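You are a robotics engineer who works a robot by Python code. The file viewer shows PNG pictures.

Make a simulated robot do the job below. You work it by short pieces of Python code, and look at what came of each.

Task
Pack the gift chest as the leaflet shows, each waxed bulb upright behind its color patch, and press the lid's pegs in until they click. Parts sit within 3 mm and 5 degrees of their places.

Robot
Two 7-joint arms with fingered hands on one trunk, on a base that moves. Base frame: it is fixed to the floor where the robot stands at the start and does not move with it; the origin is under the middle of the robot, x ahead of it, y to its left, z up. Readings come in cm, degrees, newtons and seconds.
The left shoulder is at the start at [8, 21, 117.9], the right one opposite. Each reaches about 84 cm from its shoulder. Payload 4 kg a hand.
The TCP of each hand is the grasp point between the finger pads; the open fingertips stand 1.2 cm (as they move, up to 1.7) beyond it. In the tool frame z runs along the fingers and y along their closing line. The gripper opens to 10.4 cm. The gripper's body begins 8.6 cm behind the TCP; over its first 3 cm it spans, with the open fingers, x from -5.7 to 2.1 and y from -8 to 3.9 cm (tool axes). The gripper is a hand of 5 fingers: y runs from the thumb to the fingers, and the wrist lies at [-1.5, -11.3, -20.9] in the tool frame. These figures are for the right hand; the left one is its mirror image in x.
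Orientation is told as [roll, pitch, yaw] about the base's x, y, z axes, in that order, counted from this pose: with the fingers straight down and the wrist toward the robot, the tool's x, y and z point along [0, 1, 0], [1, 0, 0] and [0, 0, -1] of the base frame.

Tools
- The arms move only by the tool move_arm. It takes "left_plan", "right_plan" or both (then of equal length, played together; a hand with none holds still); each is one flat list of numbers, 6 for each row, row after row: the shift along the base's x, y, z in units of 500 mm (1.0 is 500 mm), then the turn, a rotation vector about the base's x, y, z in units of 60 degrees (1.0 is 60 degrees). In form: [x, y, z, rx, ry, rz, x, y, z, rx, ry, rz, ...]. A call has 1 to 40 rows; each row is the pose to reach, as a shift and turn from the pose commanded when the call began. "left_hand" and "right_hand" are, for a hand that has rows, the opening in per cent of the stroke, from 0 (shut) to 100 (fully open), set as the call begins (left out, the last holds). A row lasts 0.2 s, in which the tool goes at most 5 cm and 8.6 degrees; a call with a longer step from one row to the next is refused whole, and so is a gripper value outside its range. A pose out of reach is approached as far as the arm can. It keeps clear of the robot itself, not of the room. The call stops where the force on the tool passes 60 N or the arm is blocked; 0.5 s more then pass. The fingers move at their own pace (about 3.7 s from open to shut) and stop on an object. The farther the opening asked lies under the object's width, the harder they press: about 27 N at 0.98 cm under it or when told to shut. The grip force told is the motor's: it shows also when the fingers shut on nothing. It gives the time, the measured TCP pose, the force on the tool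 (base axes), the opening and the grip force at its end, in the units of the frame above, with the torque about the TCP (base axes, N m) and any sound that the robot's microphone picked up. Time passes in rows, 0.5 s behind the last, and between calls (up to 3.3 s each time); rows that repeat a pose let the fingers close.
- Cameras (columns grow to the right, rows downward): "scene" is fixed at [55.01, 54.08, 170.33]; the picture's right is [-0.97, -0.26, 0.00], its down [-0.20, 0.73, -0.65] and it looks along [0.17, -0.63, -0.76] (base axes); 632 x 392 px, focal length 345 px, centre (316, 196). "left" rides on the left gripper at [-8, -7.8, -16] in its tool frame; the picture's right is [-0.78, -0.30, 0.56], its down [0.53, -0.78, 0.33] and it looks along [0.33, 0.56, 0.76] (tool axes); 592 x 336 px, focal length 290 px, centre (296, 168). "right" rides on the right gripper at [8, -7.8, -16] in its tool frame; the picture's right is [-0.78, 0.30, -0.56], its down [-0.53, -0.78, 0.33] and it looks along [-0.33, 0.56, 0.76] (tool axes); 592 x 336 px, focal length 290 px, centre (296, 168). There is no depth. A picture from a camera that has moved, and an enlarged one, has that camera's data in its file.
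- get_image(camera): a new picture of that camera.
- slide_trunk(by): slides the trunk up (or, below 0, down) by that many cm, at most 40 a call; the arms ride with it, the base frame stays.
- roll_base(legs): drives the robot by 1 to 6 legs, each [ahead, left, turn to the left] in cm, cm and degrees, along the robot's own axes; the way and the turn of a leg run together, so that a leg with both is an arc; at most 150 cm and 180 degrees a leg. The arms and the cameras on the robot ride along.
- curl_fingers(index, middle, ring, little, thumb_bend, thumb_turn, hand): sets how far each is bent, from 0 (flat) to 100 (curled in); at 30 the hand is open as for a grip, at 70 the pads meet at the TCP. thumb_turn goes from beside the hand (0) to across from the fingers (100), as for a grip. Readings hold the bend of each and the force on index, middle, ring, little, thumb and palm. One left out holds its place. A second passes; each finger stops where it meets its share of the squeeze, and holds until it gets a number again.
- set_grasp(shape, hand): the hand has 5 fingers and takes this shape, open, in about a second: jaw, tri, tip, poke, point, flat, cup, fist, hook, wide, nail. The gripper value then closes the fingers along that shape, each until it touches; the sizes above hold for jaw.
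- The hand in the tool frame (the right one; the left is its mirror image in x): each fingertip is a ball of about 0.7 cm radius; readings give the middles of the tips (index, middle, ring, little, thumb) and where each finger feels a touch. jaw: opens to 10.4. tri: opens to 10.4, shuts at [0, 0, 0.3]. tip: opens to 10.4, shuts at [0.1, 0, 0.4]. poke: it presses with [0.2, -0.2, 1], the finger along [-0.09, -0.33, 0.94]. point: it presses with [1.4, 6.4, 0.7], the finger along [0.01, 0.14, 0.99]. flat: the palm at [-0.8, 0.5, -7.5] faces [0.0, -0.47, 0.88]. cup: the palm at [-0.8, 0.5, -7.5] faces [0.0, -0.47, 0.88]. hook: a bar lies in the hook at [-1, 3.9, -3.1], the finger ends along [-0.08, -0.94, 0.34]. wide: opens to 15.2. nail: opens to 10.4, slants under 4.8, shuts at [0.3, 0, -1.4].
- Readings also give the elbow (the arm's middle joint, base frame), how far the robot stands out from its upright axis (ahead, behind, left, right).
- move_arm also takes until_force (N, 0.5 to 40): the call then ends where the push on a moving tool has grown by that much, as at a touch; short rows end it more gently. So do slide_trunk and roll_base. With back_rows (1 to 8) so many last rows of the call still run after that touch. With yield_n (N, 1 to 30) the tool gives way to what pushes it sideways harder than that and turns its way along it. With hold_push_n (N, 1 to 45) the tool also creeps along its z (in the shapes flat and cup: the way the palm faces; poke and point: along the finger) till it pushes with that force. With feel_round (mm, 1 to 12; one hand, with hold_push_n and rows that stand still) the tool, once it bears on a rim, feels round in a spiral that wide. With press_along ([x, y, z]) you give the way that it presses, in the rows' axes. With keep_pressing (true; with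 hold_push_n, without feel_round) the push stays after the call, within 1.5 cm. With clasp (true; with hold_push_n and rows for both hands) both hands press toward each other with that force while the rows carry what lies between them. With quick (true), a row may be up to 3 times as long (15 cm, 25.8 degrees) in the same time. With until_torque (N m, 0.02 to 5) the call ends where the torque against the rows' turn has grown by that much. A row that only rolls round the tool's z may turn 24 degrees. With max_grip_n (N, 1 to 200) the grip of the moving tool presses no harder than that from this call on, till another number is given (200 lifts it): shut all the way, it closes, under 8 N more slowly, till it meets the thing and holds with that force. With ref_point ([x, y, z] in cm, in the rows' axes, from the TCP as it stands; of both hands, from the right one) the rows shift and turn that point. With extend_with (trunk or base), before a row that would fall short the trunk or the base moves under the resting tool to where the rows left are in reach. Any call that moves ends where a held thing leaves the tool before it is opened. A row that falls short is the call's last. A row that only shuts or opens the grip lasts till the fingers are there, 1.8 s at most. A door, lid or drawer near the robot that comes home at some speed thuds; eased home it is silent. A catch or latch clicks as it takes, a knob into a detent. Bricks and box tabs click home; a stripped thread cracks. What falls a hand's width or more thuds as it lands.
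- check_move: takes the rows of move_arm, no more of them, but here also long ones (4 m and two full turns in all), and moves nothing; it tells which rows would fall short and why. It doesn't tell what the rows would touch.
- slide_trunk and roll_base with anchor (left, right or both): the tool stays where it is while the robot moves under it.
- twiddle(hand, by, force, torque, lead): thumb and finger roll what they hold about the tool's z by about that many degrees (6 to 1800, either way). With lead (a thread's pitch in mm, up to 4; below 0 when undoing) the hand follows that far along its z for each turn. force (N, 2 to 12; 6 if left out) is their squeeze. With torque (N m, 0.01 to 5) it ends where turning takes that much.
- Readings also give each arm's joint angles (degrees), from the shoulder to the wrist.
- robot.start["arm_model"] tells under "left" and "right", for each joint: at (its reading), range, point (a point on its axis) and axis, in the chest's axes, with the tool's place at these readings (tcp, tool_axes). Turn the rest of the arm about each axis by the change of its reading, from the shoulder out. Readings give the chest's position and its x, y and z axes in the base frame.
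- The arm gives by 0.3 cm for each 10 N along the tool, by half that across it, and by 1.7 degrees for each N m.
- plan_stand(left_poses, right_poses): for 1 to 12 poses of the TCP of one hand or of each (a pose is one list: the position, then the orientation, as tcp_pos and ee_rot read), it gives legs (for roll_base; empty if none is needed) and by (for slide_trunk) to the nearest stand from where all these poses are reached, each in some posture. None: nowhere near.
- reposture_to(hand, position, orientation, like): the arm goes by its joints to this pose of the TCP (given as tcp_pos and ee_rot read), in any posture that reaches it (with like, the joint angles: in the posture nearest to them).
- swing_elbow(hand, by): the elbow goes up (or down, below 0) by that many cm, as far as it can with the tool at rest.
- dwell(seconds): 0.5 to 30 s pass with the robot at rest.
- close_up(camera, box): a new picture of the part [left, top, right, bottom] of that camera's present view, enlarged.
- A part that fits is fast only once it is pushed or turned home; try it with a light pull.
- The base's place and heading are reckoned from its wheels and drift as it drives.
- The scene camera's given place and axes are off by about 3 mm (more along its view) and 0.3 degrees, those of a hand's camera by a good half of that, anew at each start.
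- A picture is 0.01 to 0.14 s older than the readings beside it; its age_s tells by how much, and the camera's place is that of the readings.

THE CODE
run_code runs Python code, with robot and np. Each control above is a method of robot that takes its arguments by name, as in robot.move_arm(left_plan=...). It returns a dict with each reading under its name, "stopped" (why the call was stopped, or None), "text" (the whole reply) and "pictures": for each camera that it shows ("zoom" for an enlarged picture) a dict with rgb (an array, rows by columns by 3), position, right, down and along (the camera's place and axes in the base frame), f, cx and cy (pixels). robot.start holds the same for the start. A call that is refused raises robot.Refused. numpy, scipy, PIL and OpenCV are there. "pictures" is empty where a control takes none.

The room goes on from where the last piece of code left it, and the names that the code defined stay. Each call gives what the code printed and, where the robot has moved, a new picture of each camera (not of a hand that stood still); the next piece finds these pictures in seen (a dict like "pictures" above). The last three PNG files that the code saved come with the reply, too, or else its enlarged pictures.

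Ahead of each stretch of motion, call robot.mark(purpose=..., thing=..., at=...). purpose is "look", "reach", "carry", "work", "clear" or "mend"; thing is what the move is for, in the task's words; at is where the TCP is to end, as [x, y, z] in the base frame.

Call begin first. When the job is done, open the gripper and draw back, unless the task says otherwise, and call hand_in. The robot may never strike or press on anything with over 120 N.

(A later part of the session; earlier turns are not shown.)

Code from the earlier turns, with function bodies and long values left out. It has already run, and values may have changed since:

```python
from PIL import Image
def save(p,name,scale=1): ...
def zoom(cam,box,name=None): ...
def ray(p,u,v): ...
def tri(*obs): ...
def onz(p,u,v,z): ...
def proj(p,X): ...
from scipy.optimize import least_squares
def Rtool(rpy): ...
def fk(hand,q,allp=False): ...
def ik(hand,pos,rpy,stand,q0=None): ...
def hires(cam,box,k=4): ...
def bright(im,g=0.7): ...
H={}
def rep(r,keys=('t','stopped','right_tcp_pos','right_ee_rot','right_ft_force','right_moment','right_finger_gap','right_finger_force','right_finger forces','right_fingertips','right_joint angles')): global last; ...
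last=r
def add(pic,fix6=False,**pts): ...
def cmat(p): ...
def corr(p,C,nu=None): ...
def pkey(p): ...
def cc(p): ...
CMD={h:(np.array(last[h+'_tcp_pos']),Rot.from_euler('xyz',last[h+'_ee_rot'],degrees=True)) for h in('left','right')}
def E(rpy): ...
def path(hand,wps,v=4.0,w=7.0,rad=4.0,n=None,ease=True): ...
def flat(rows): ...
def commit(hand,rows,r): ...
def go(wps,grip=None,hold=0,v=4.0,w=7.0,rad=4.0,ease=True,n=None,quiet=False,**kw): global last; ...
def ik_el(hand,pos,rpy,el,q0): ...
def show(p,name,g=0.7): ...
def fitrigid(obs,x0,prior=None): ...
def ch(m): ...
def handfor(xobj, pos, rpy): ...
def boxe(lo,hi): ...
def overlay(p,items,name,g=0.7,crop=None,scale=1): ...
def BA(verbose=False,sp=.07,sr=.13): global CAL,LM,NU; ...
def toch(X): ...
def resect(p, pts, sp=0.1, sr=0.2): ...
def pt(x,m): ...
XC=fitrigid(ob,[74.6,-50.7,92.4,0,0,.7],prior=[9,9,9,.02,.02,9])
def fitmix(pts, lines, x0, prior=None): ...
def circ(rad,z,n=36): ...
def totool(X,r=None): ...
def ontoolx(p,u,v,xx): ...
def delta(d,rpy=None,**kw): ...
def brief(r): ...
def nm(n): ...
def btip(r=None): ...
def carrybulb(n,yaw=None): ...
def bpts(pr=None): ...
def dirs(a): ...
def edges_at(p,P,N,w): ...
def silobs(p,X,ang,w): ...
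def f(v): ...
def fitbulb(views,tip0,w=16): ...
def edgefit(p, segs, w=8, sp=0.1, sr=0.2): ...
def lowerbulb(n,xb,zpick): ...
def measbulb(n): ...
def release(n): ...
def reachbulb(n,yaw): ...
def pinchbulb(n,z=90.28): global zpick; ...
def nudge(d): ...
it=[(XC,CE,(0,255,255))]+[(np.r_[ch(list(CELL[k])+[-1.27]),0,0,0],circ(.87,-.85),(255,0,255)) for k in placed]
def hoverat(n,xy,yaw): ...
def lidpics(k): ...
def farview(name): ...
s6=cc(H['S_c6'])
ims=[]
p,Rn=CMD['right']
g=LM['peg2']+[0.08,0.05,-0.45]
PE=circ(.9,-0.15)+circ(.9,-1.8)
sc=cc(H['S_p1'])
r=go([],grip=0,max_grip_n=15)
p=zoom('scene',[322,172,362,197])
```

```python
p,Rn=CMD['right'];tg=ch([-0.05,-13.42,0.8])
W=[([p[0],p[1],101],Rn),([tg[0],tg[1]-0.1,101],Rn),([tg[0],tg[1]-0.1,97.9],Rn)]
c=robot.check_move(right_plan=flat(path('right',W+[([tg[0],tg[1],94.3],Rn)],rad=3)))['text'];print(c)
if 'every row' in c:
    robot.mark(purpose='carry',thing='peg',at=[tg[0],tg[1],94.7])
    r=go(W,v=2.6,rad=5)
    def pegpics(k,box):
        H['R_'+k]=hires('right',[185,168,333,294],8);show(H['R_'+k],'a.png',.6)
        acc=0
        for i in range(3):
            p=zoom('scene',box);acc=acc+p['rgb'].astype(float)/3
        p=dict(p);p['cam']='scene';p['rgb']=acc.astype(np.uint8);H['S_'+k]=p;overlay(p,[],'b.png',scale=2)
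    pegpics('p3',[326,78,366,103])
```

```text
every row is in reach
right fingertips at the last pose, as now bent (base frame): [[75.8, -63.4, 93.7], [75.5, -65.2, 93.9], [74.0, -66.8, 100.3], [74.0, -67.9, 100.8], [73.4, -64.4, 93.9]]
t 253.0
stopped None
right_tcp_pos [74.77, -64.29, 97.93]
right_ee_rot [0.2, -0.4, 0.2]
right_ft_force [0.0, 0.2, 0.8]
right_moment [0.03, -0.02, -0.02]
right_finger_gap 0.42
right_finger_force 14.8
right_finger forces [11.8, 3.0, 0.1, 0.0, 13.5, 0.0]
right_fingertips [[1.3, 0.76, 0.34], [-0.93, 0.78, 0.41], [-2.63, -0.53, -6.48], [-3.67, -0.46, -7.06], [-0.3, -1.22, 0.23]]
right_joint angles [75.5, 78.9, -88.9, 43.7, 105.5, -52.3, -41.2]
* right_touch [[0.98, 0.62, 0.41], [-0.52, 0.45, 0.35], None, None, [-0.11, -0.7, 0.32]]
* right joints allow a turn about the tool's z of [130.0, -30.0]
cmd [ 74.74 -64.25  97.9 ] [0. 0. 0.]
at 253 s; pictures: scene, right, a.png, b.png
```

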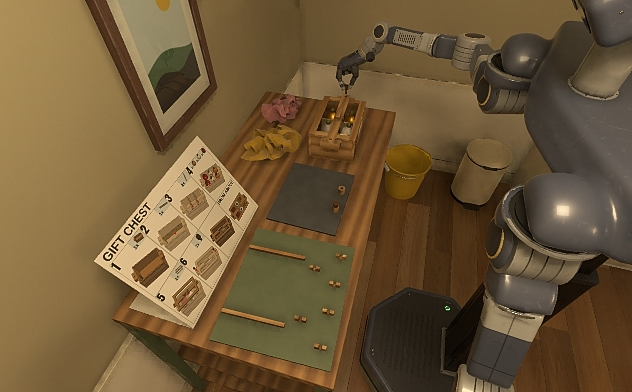

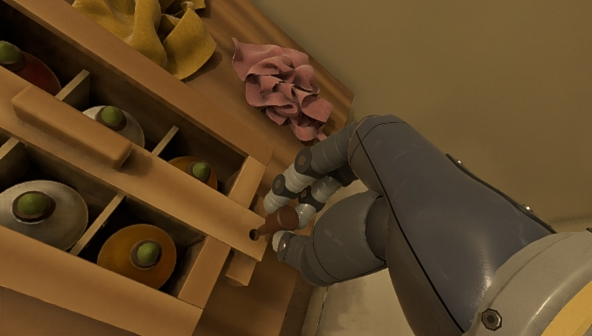

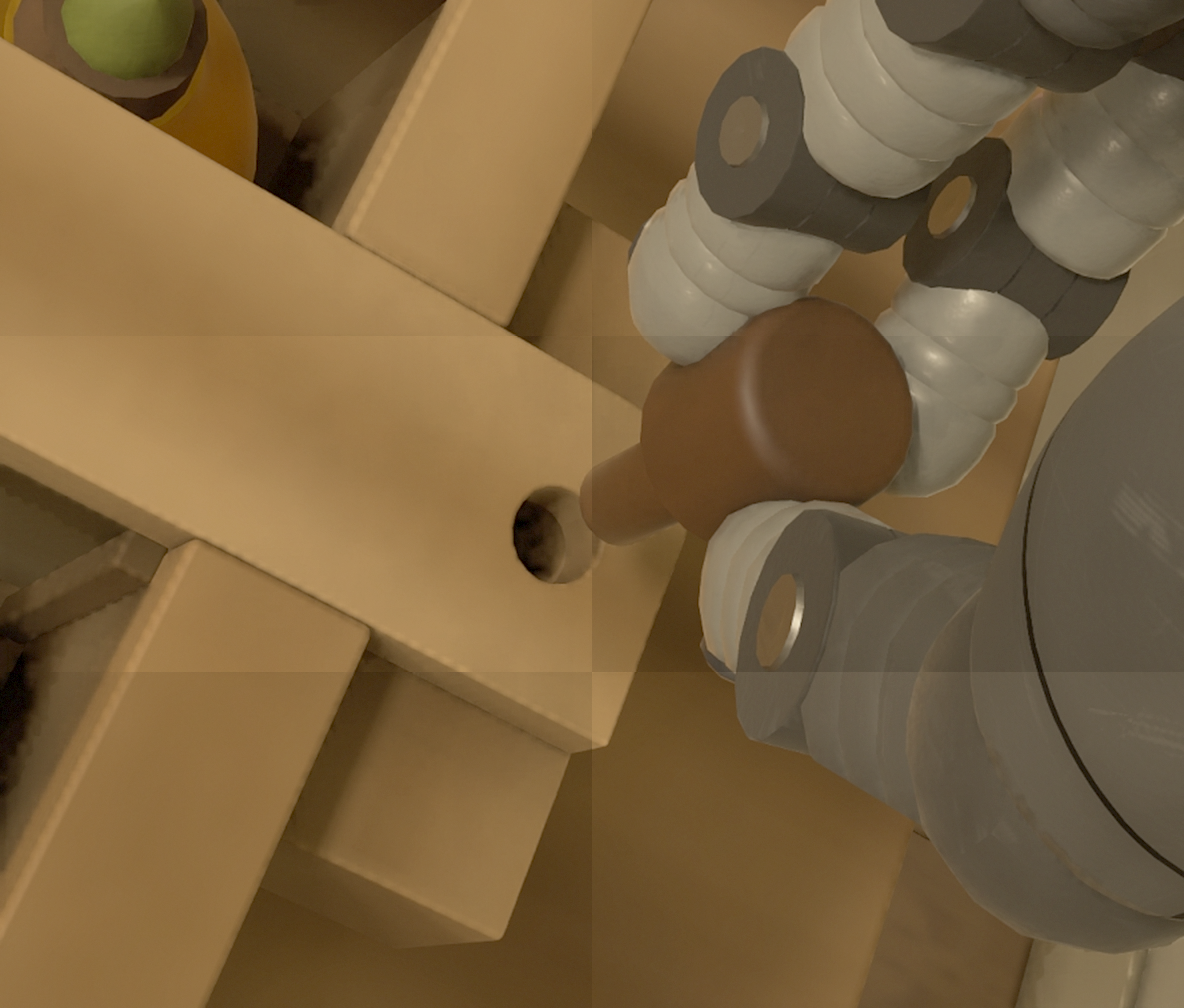

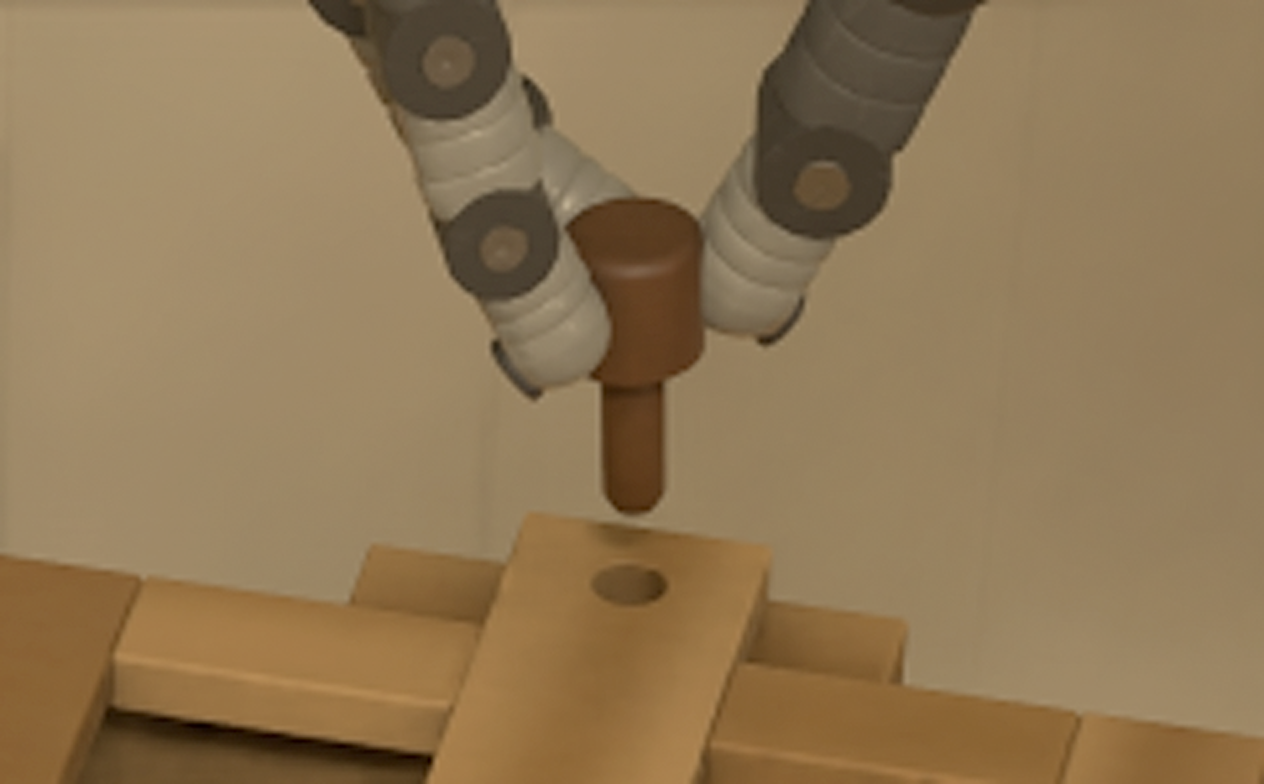

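```python
def rings(prof):
    a=np.linspace(0,2*np.pi,180,endpoint=False);return np.vstack([np.c_[r_*np.cos(a),r_*np.sin(a),np.full(180,z)] for r_,z in prof])
def pegparts(d):
    R_,hh,rs,L=d;e=.2
    return dict(h=rings([(R_-e,0),(R_-.06,-.06),(R_,-e),(R_,-hh+.1),(R_-.1,-hh)]),hb=rings([(R_,-hh+.1),(R_-.1,-hh)]),s=rings([(rs,-hh),(rs,-L+.3),(rs-.13,-L)]),t=rings([(rs,-L+.3),(rs-.13,-L)]))
PD=np.array([.9,1.8,.4,4.0])
def fitpeg(obs,x0,free=False):
    global PD
    def f(v):
        P=pegparts(v[5:]);Rm=E([v[3],v[4],0]).as_matrix();e=[]
        for p,part,ang,uv in obs:
            n=dirs([ang])[0];e.append(((proj(p,v[:3]+P[part]@Rm.T)@n).max()-np.array(uv)@n)/(1.5 if p['cam']!='scene' else .8))
        return np.r_[e,(v[5:]-PD)/(0.08 if free else 0.001),v[3:5]/10]
    s=least_squares(f,np.r_[x0[:5],PD]);PD=s.x[5:] if free else PD
    x=np.r_[s.x[:5],0];print('peg',np.round(s.x,2),np.round(s.fun[:len(obs)],1).tolist());print('top',toch(x[:3]),'tip',toch(pt(x,(0,0,-PD[3]))));return x
HF=ch([-0.1,-13.45,0.8])
rc=resect(H['R_p3'],[(HF,(558,535)),(ch((-3.48,-14.7,0)),(501,940)),(ch((-1.7,-14.7,0.8)),(606,746)),(ch((-1.7,-12.1,0.8)),(369,628)),(ch((1.5,-12.1,0.8)),(507,326))]);sc=cc(H['S_p3'])
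print(proj(sc,HF)*2)
ob=[(rc,'h',0,(913,0)),(rc,'h',90,(0,298)),(rc,'hb',180,(641,0)),(rc,'t',180,(580,0)),(rc,'t',270,(0,545)),(rc,'s',120,(615,455)),
 (sc,'h',90,(0,98.5)),(sc,'h',0,(352,0)),(sc,'hb',270,(0,193.5)),(sc,'t',180,(301.5,0)),(sc,'t',0,(332,0)),(sc,'t',270,(0,258))]
xp=fitpeg(ob,[74.8,-64.2,98.3,0,0],True)
PE=circ(PD[0],-0.2)+circ(PD[0],-PD[1]+.1)+circ(PD[2],-PD[3]+.3)
overlay(rc,[(xp,PE,(0,255,255)),(np.r_[HF,0,0,0],circ(.5,0),(255,0,255))],'a.png',.6,crop=(450,250,950,650),scale=2)
overlay(sc,[(xp,PE,(0,255,255)),(np.r_[HF,0,0,0],circ(.5,0),(255,0,255))],'b.png',crop=(220,70,420,330),scale=3)
```

```text
resect [ 0.05 -0.08 -0.07 -0.01  0.01  0.05] [[0.7, -0.2], [-1.6, -1.2], [0.6, 1.3], [2.9, 0.0], [-2.6, 0.2]]
[628.79970099 585.8379949 ]
peg [ 74.92 -63.98  98.34  -1.09   3.65   0.86   1.75   0.39   3.9 ] [-0.3, 0.1, -0.4, -0.5, -0.8, 0.1, 0.7, 0.2, 0.5, -0.1, 1.3, 1.1]
top [  0.13 -13.25   5.93] tip [ -0.12 -13.32   2.03]
at 253 s; pictures: a.png, b.png
```

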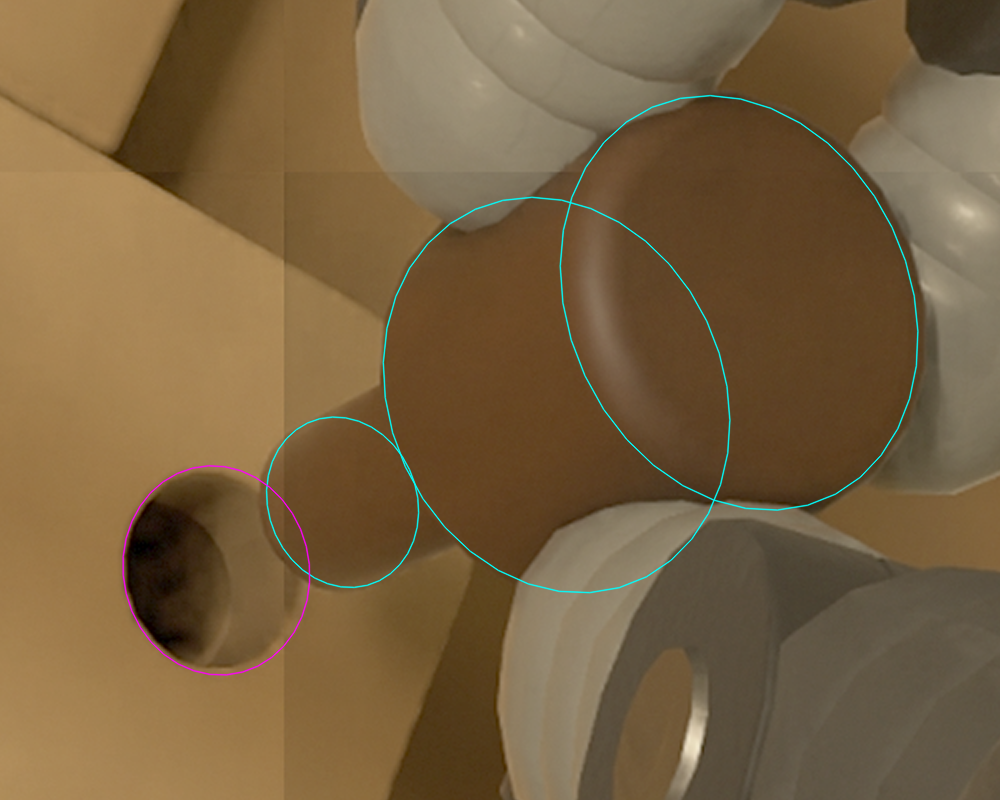

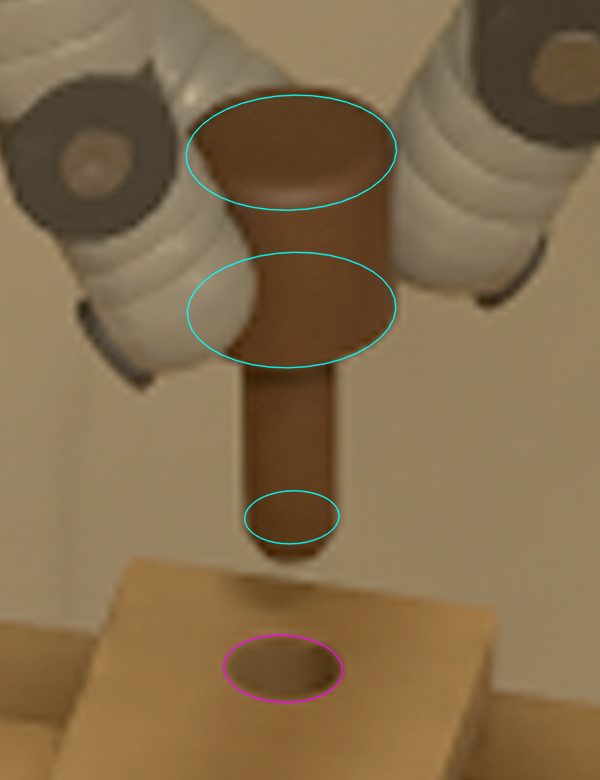

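```python
p1,Rn=handfor(xp,ch([-0.06,-13.45,0.8+0.2+PD[3]]),[0,0,0])
inC=(cmat(rc).T@(xp[:3]-rc['position']),cmat(rc).T@E(xp[3:]).as_matrix())
r=go([(p1,Rn)],v=0.5,w=1.5,quiet=True);brief(r);print(r['right_fingertips'])
pegpics('p4',[326,78,366,103])
```

```text
255.3 None [74.52, -64.66, 96.79] [1.2, -3.8, 0.2] F [0.7, 0.0, -0.3] gap 0.58 [14.3, 1.7, 0.1, 0.1, 13.4, 0.0] [[0.3, 0.91, 0.44], [-0.36, 0.08, -0.12], None, None, [0.41, -0.83, 0.4]] [77.4, 75.9, -86.5, 43.7, 106.8, -50.5, -45.4] []
[[0.23, 1.33, 0.47], [-0.97, -0.11, -0.16], [-2.63, -0.53, -6.48], [-3.67, -0.46, -7.06], [0.39, -1.33, 0.3]]
at 255 s; pictures: scene, right, a.png, b.png
```

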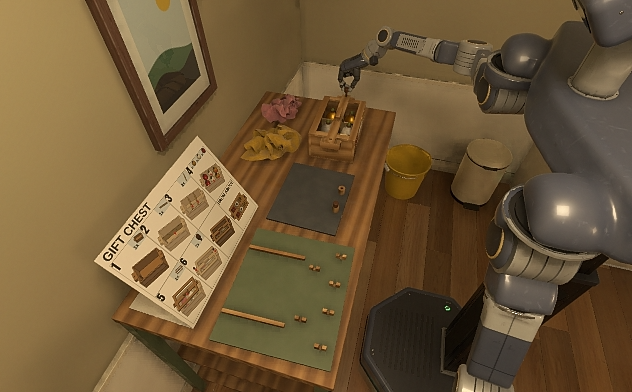

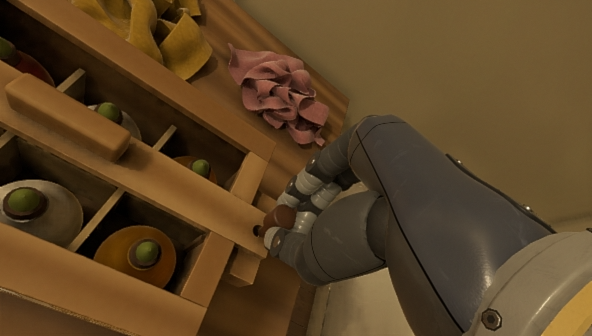

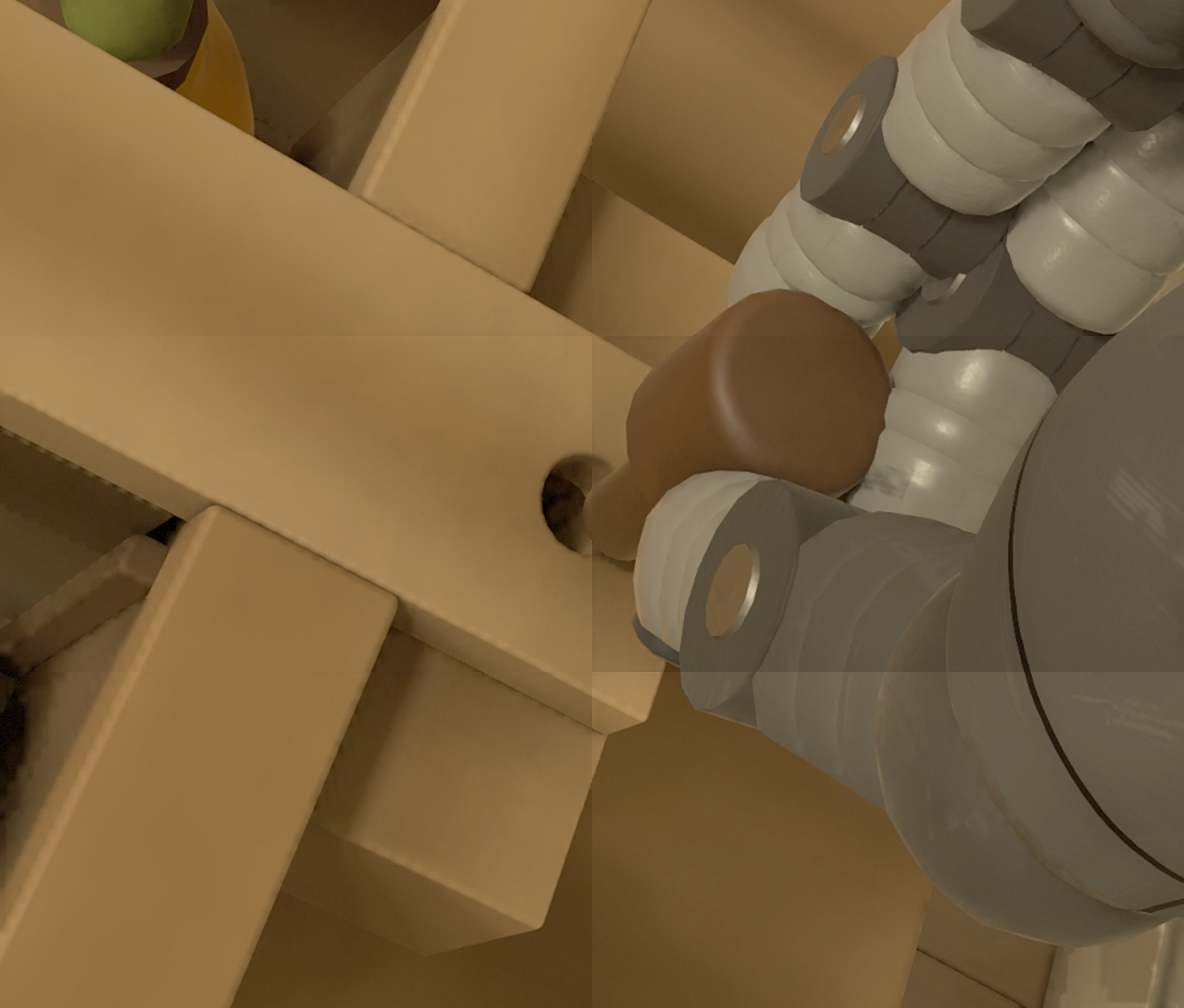

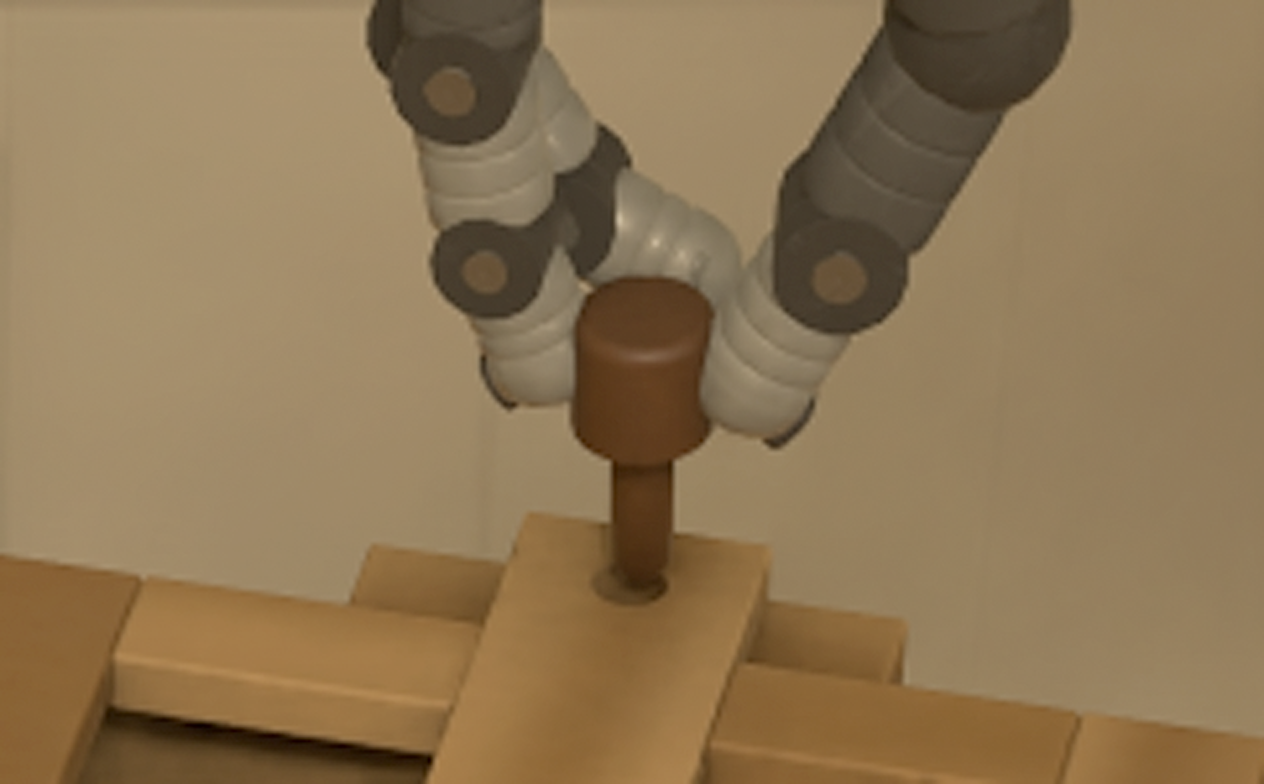

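```python
rc=resect(H['R_p4'],[(HF,(588,505)),(ch((-3.48,-14.7,0)),(543,928)),(ch((-1.7,-14.7,0.8)),(647,721)),(ch((-1.7,-12.1,0.8)),(398,599)),(ch((1.5,-12.1,0.8)),(529,291))]);sc=cc(H['S_p4'])
ob=[(rc,'h',0,(891,0)),(rc,'h',90,(0,289)),(rc,'hb',180,(626,0)),(rc,'t',180,(584,0)),(rc,'t',270,(0,561)),(rc,'s',130,(610,476)),
 (sc,'h',90,(0,138)),(sc,'h',0,(357,0)),(sc,'hb',180,(286,0)),(sc,'hb',270,(0,232)),(sc,'t',180,(305.5,0)),(sc,'t',0,(335.5,0)),(sc,'t',270,(0,295))]
xp=fitpeg(ob,[74.8,-64.2,97.2,0,0])
overlay(rc,[(xp,PE,(0,255,255)),(np.r_[HF,0,0,0],circ(.5,0),(255,0,255))],'a.png',.6,crop=(450,250,950,650),scale=2)
```

```text
resect [ 0.07 -0.08 -0.05  0.04 -0.03 -0.12] [[1.7, -0.8], [-2.2, -0.5], [-0.1, 1.5], [2.9, -0.9], [-2.4, 0.8]]
peg [ 74.76 -64.11  97.12  -4.93   2.69   0.86   1.75   0.39   3.9 ] [0.4, -0.4, -1.1, -0.2, -0.9, 1.2, -0.3, -0.9, -1.1, 3.0, -0.1, 1.7, -1.8]
top [ -0.03 -13.38   4.71] tip [ -0.22 -13.71   0.82]
at 255 s; pictures: a.png
```

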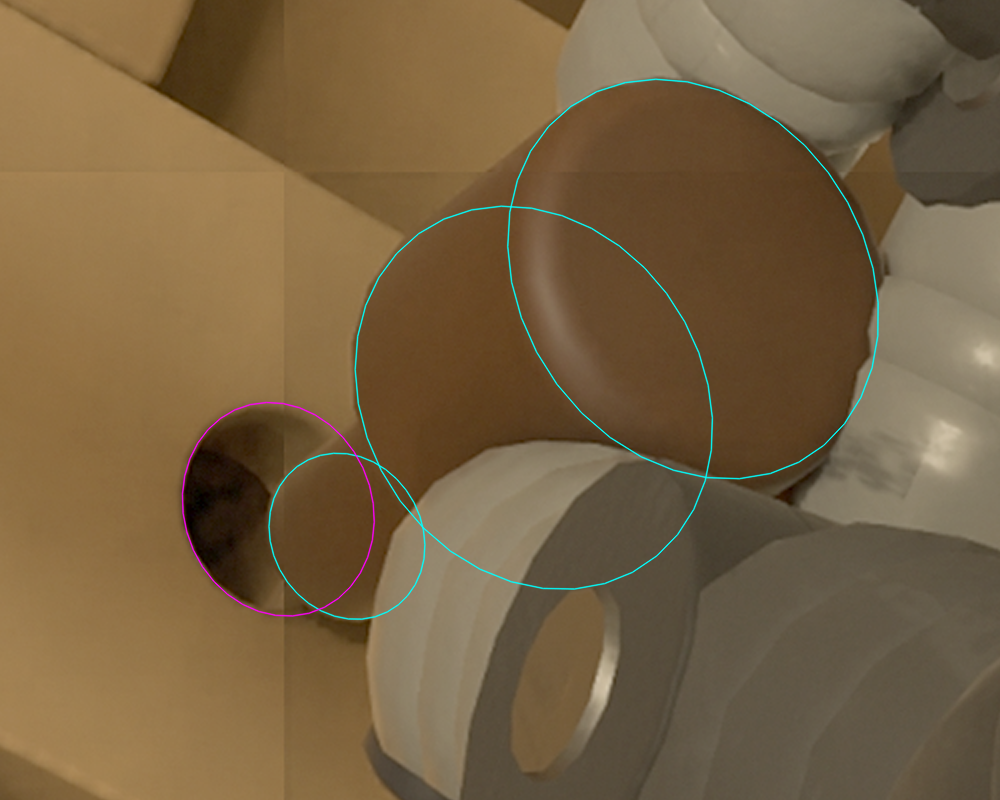

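```python
xq=xp.copy();xq[4]=2.0;xq[:3]+=pt(xp,(0,0,-PD[3]))-pt(xq,(0,0,-PD[3]))
p1,Rn=handfor(xq,ch([-0.06,-13.45,0.8+0.2+PD[3]]),[0,0,0])
r=go([(p1,Rn)],v=0.5,w=1.5,quiet=True);brief(r);print(r['right_fingertips'])
pegpics('p5',[326,78,366,103])
```

```text
256.7 stopped in row 6 (right hand): the held thing left the tool; the commanded pose is now the measured one [74.69, -64.5, 96.79] [6.0, -5.6, -0.3] F [0.3, 0.1, 0.5] gap 0.02 [0.0, 0.0, 0.0, 0.0, 0.0, 0.1] None [76.1, 74.6, -82.8, 38.7, 110.6, -54.5, -49.4] []
[[0.86, 0.45, 0.43], [-0.81, 0.25, 0.33], [-2.49, -0.73, -5.89], [-3.66, -0.77, -6.39], [0.08, -0.78, 0.21]]
at 257 s; pictures: scene, right, a.png, b.png
```

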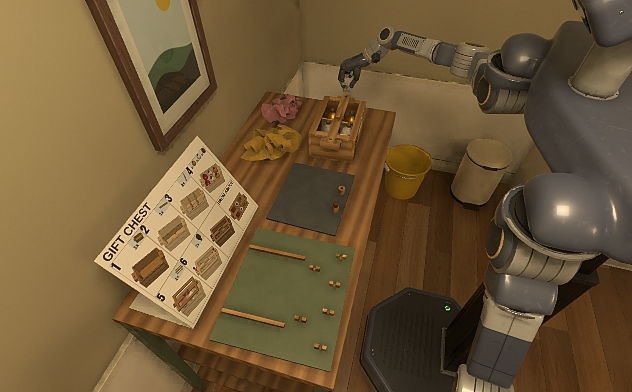

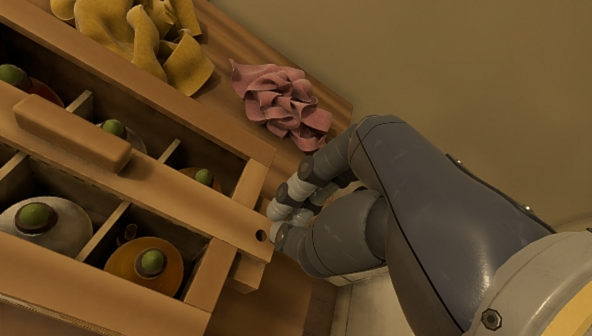

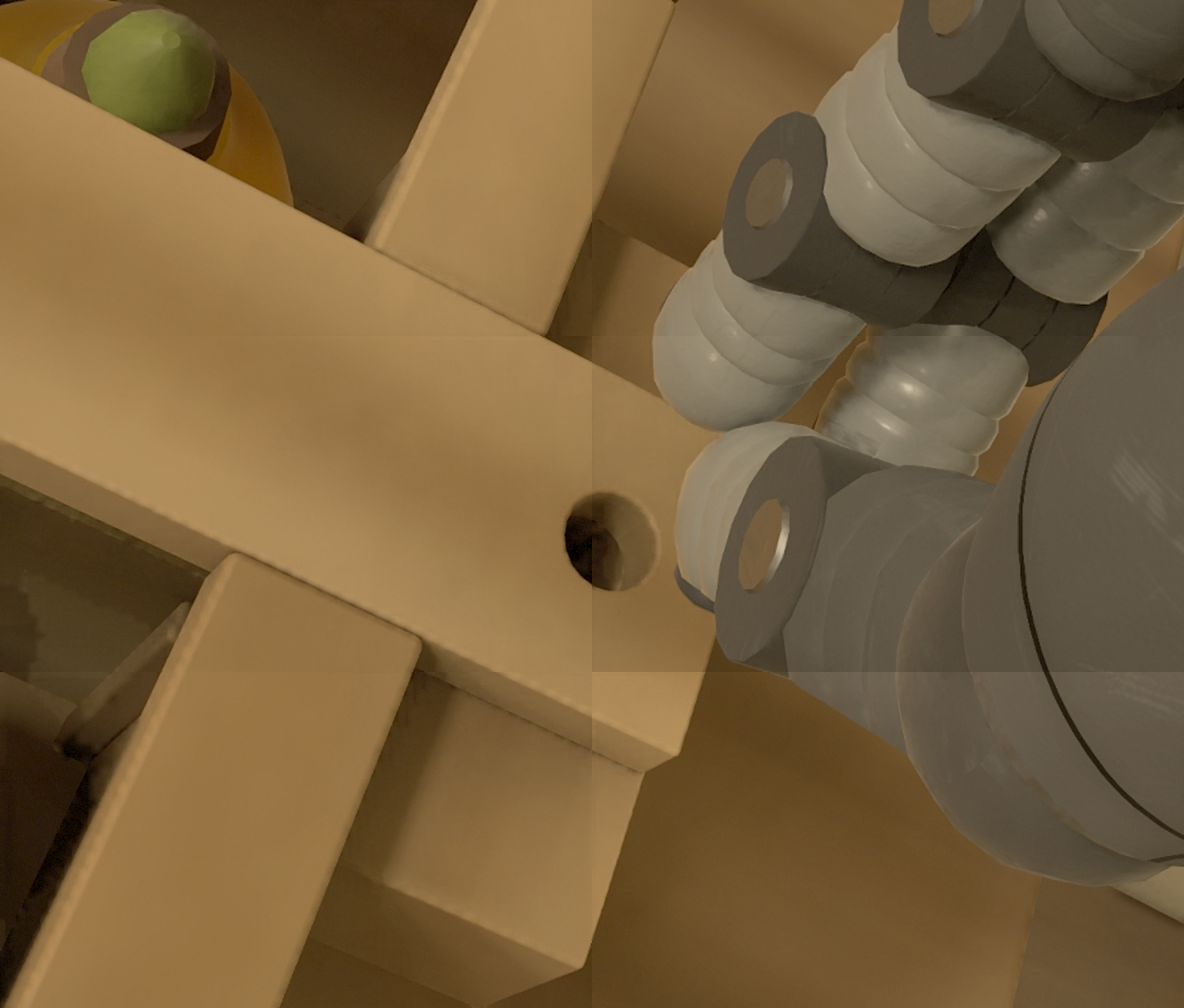

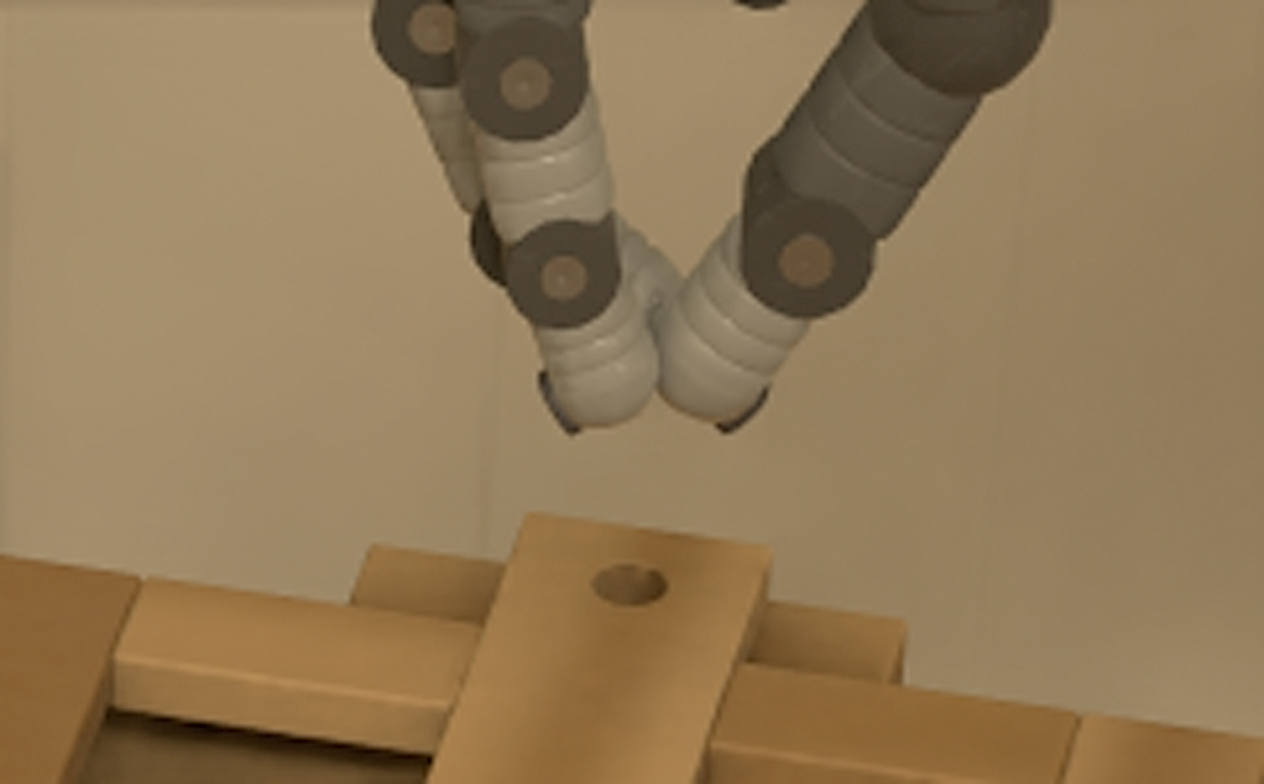

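```python
print(last['text'][-900:])
H['R_x1']=hires('right',[0,42,296,336],4);show(H['R_x1'],'a.png',.5)
acc=0
for i in range(4):
    p=zoom('right',[95,210,169,252]);acc=acc+p['rgb'].astype(float)/4
p=dict(p);p['cam']='right';p['rgb']=acc.astype(np.uint8);H['R_x2']=p;overlay(p,[],'b.png',.5,scale=2)
H['S_x1']=hires('scene',[302,68,381,165],8);overlay(cc(H['S_x1']),it[1:],'c.png',scale=2,crop=(0,120,560,720))
```

```text
_rot: [6.0, -5.6, -0.3]
right_ft_force: [0.3, 0.1, 0.5]
right_moment: [0.02, -0.02, -0.01]
right_finger_gap: 0.02
right_finger_force: 0.1
right_shape: tri
right_bend: [70.0, 71.0, 97.0, 98.0, 69.0, 100.0]
right_finger forces: [0.0, 0.0, 0.0, 0.0, 0.0, 0.1]
right_fingertips: [[0.86, 0.45, 0.43], [-0.81, 0.25, 0.33], [-2.49, -0.73, -5.89], [-3.66, -0.77, -6.39], [0.08, -0.78, 0.21]]
right_joint angles: [76.1, 74.6, -82.8, 38.7, 110.6, -54.5, -49.4]
right_elbow: [36.42, -51.5, 119.71]
right joints allow a turn about the tool's z of: [130.0, -20.0]
trunk travel left (down, up): [-65.5, 18.5]
robot x, y, heading: [23.65, -2.02, -0.4]
stands out: [55.7, 27.0, 70.9, 71.4]
chest position: [23.65, -1.9, 128.04]
chest axes: [[1.0, -0.0032, -0.0015], [0.0032, 1.0, 0.0003], [0.0015, -0.0003, 1.0]]
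stopped in row 6 (right hand): the held thing left the tool; the commanded pose is now the measured one
at 257 s; pictures: a.png, b.png, c.png
```

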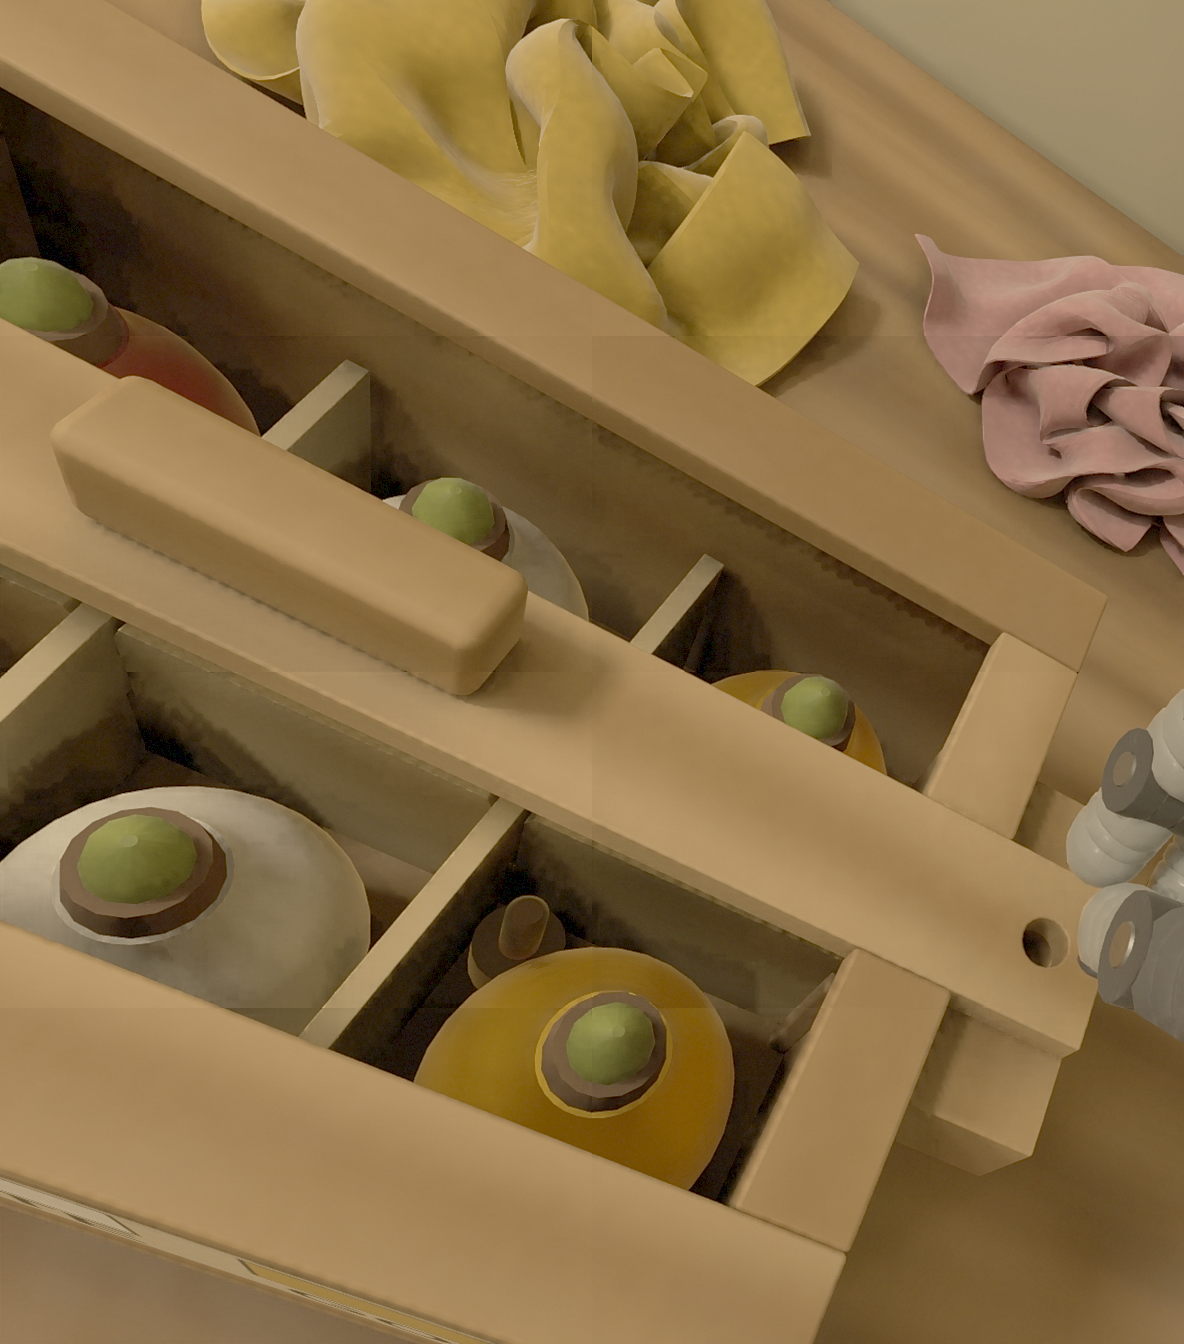

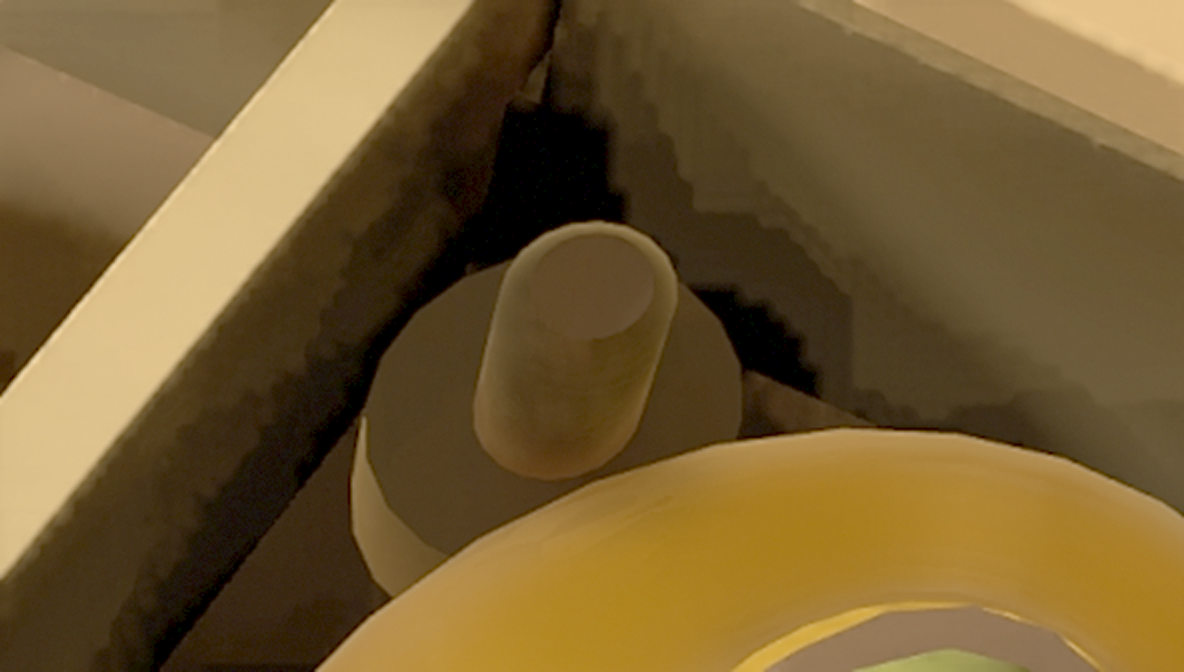

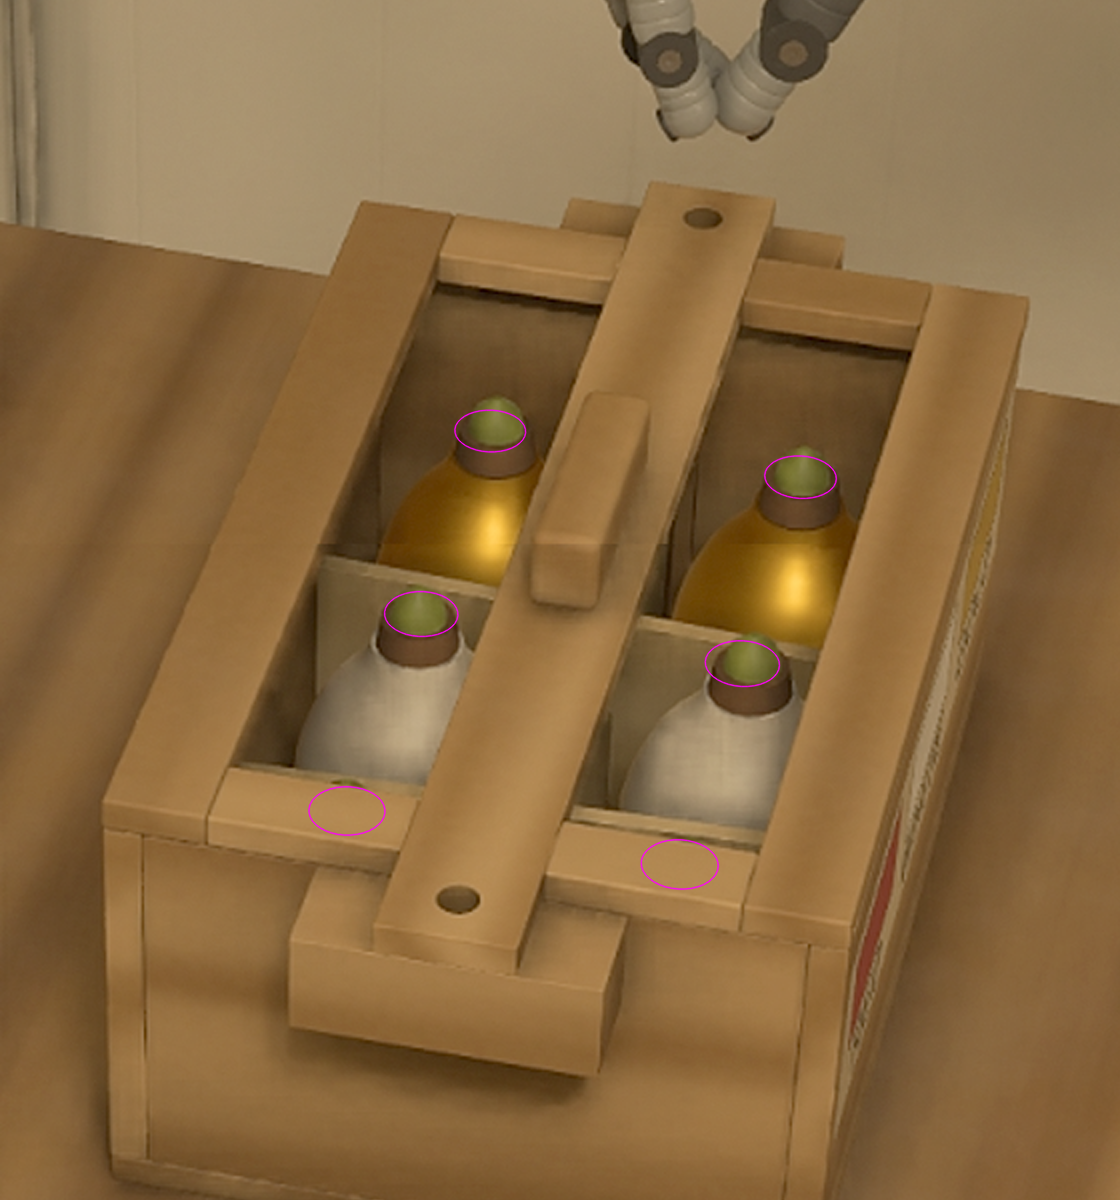

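```python
rc=resect(H['R_x1'],[(HF,(1046.5,942)),(ch((-3.48,-14.7,0)),(1032,1156)),(ch((-1.7,-14.7,0.8)),(1080,1049)),(ch((-8.45,-12.1,0.8)),(849,1251)),(ch((8.25,-12.1,0.8)),(1108,596)),(ch((-4.05,0,-1.26)),(129,839)),(ch((3.9,0.14,-1.26)),(458,488))])
r2=cc(H['R_x2'])
def fitpeg2(obs,pts,x0):
    def f(v):
        P=pegparts(PD);Rm=E([v[3],v[4],0]).as_matrix();e=[]
        P['u']=rings([(PD[0],-PD[1])]);P['sb']=rings([(PD[2],-PD[1])]);P['top']=rings([(PD[0],-.2)])
        for p,part,ang,uv in obs:
            n=dirs([ang])[0];e.append(((proj(p,v[:3]+P[part]@Rm.T)@n).max()-np.array(uv)@n))
        for p,m,uv in pts:e+=list(proj(p,v[:3]+Rm@np.array(m))-uv)
        return np.array(e)
    s=least_squares(f,x0[:5]);x=np.r_[s.x,0];print(np.round(x,2),np.round(s.fun,1).tolist());print('head end',toch(x[:3]),'shoulder',toch(pt(x,(0,0,-PD[1]))),'tip',toch(pt(x,(0,0,-PD[3]))));return x
ob=[(r2,'u',0,(744/2,0)),(r2,'u',180,(364/2,0)),(r2,'u',120,(430/2,297/2)),(r2,'sb',180,(474/2,0)),(r2,'sb',270,(0,480/2)),(r2,'t',90,(0,221/2)),(r2,'t',0,(678/2,0)),(r2,'top',180,(350/2,0))]
xd=fitpeg2(ob,[(r2,(0,0,-PD[3]),(592/2,286/2))],np.r_[ch([-1.2,-4.9,-8]),180,0])
print('gold1',end=' ');fitbulb([(rc,np.r_[np.arange(-20,150,6)])],np.r_[ch([-3.87,-7.5,0])[:2],91.15],w=12);print(toch(onz(rc,619,1031,91.15)))
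print('short divider',[toch(onz(rc,*uv,88.3)) for uv in[(714,560),(512,803),(314,1045)]])
```

```text
resect [-1.55  0.9   0.68 -1.6  -1.71 -2.01] [[-4.0, -29.9], [1.1, -48.0], [-4.2, -38.9], [-30.2, 108.4], [-21.6, -8.5], [44.9, -13.3], [4.1, 3.0]]
[ 72.49 -55.8   84.67 178.49  -2.15   0.  ] [0.0, -0.7, 1.2, 1.5, 0.8, -1.5, 0.2, -0.9, 0.4, -1.3]
head end [-2.19 -5.04 -7.74] shoulder [-2.25 -4.99 -5.99] tip [-2.33 -4.94 -3.84]
gold1 bulb [-4.21 -7.53 -1.26] median res 1.65
[-4.51 -7.37 -1.26]
short divider [array([ 7.33, -4.27, -4.11]), array([-0.37, -3.56, -4.11]), array([-5.71, -3.12, -4.11])]
at 257 s; pictures: none, as the robot has not moved
```

```python
rc=resect(H['R_x1'],[(HF,(1046.5,942)),(ch((-3.48,-14.7,0)),(1032,1156)),(ch((-1.7,-14.7,0.8)),(1080,1049)),(ch((8.25,-12.1,0.8)),(1108,596)),(ch((-4.05,0,-1.26)),(129,839)),(ch((3.9,0.14,-1.26)),(458,488))])
r2=cc(H['R_x2'])
ob=[(r2,'u',0,(744/2,0)),(r2,'u',180,(364/2,0)),(r2,'u',120,(430/2,297/2)),(r2,'sb',180,(474/2,0)),(r2,'sb',270,(0,480/2)),(r2,'t',90,(0,221/2)),(r2,'t',0,(678/2,0)),(r2,'top',180,(350/2,0))]
xd=fitpeg2(ob,[(r2,(0,0,-PD[3]),(592/2,286/2))],np.r_[ch([-1.2,-4.9,-8]),180,0])
PD0=PD.copy();PD=np.array([.9,1.8,.4,3.95]);xd2=fitpeg2(ob,[(r2,(0,0,-PD[3]),(592/2,286/2))],xd);PD=PD0
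print('gold1',end=' ');fitbulb([(rc,np.r_[np.arange(-20,150,6)])],np.r_[ch([-3.87,-7.5,0])[:2],91.15],w=12);print(toch(onz(rc,619,1031,91.15)))
print('short divider',[toch(onz(rc,*uv,88.3)) for uv in[(714,560),(512,803),(314,1045)]])
```

```text
resect [-0.09 -0.05  0.06 -0.03 -0.    0.  ] [[1.4, 1.5], [-0.5, -0.9], [0.1, 1.5], [0.8, -0.8], [1.5, -1.3], [-3.3, 0.4]]
[ 73.02 -55.67  83.86 180.11  -0.47   0.  ] [0.0, -0.7, 1.2, 1.5, 0.8, -1.5, 0.2, -0.9, 0.4, -1.3]
head end [-1.65 -4.92 -8.55] shoulder [-1.67 -4.92 -6.8 ] tip [-1.69 -4.92 -4.65]
[ 73.32 -55.58  82.64 179.71   0.55   0.  ] [0.7, -0.3, 0.8, 0.3, 0.3, -2.3, -0.8, 0.1, 0.6, -1.9]
head end [-1.36 -4.83 -9.77] shoulder [-1.34 -4.82 -7.97] tip [-1.32 -4.81 -5.82]
gold1 bulb [-3.93 -7.51 -1.26] median res 0.46
[-3.9  -7.5  -1.26]
short divider [array([ 7.21, -4.05, -4.11]), array([-0.09, -3.6 , -4.11]), array([-5.25, -3.33, -4.11])]
at 257 s; pictures: none, as the robot has not moved
```

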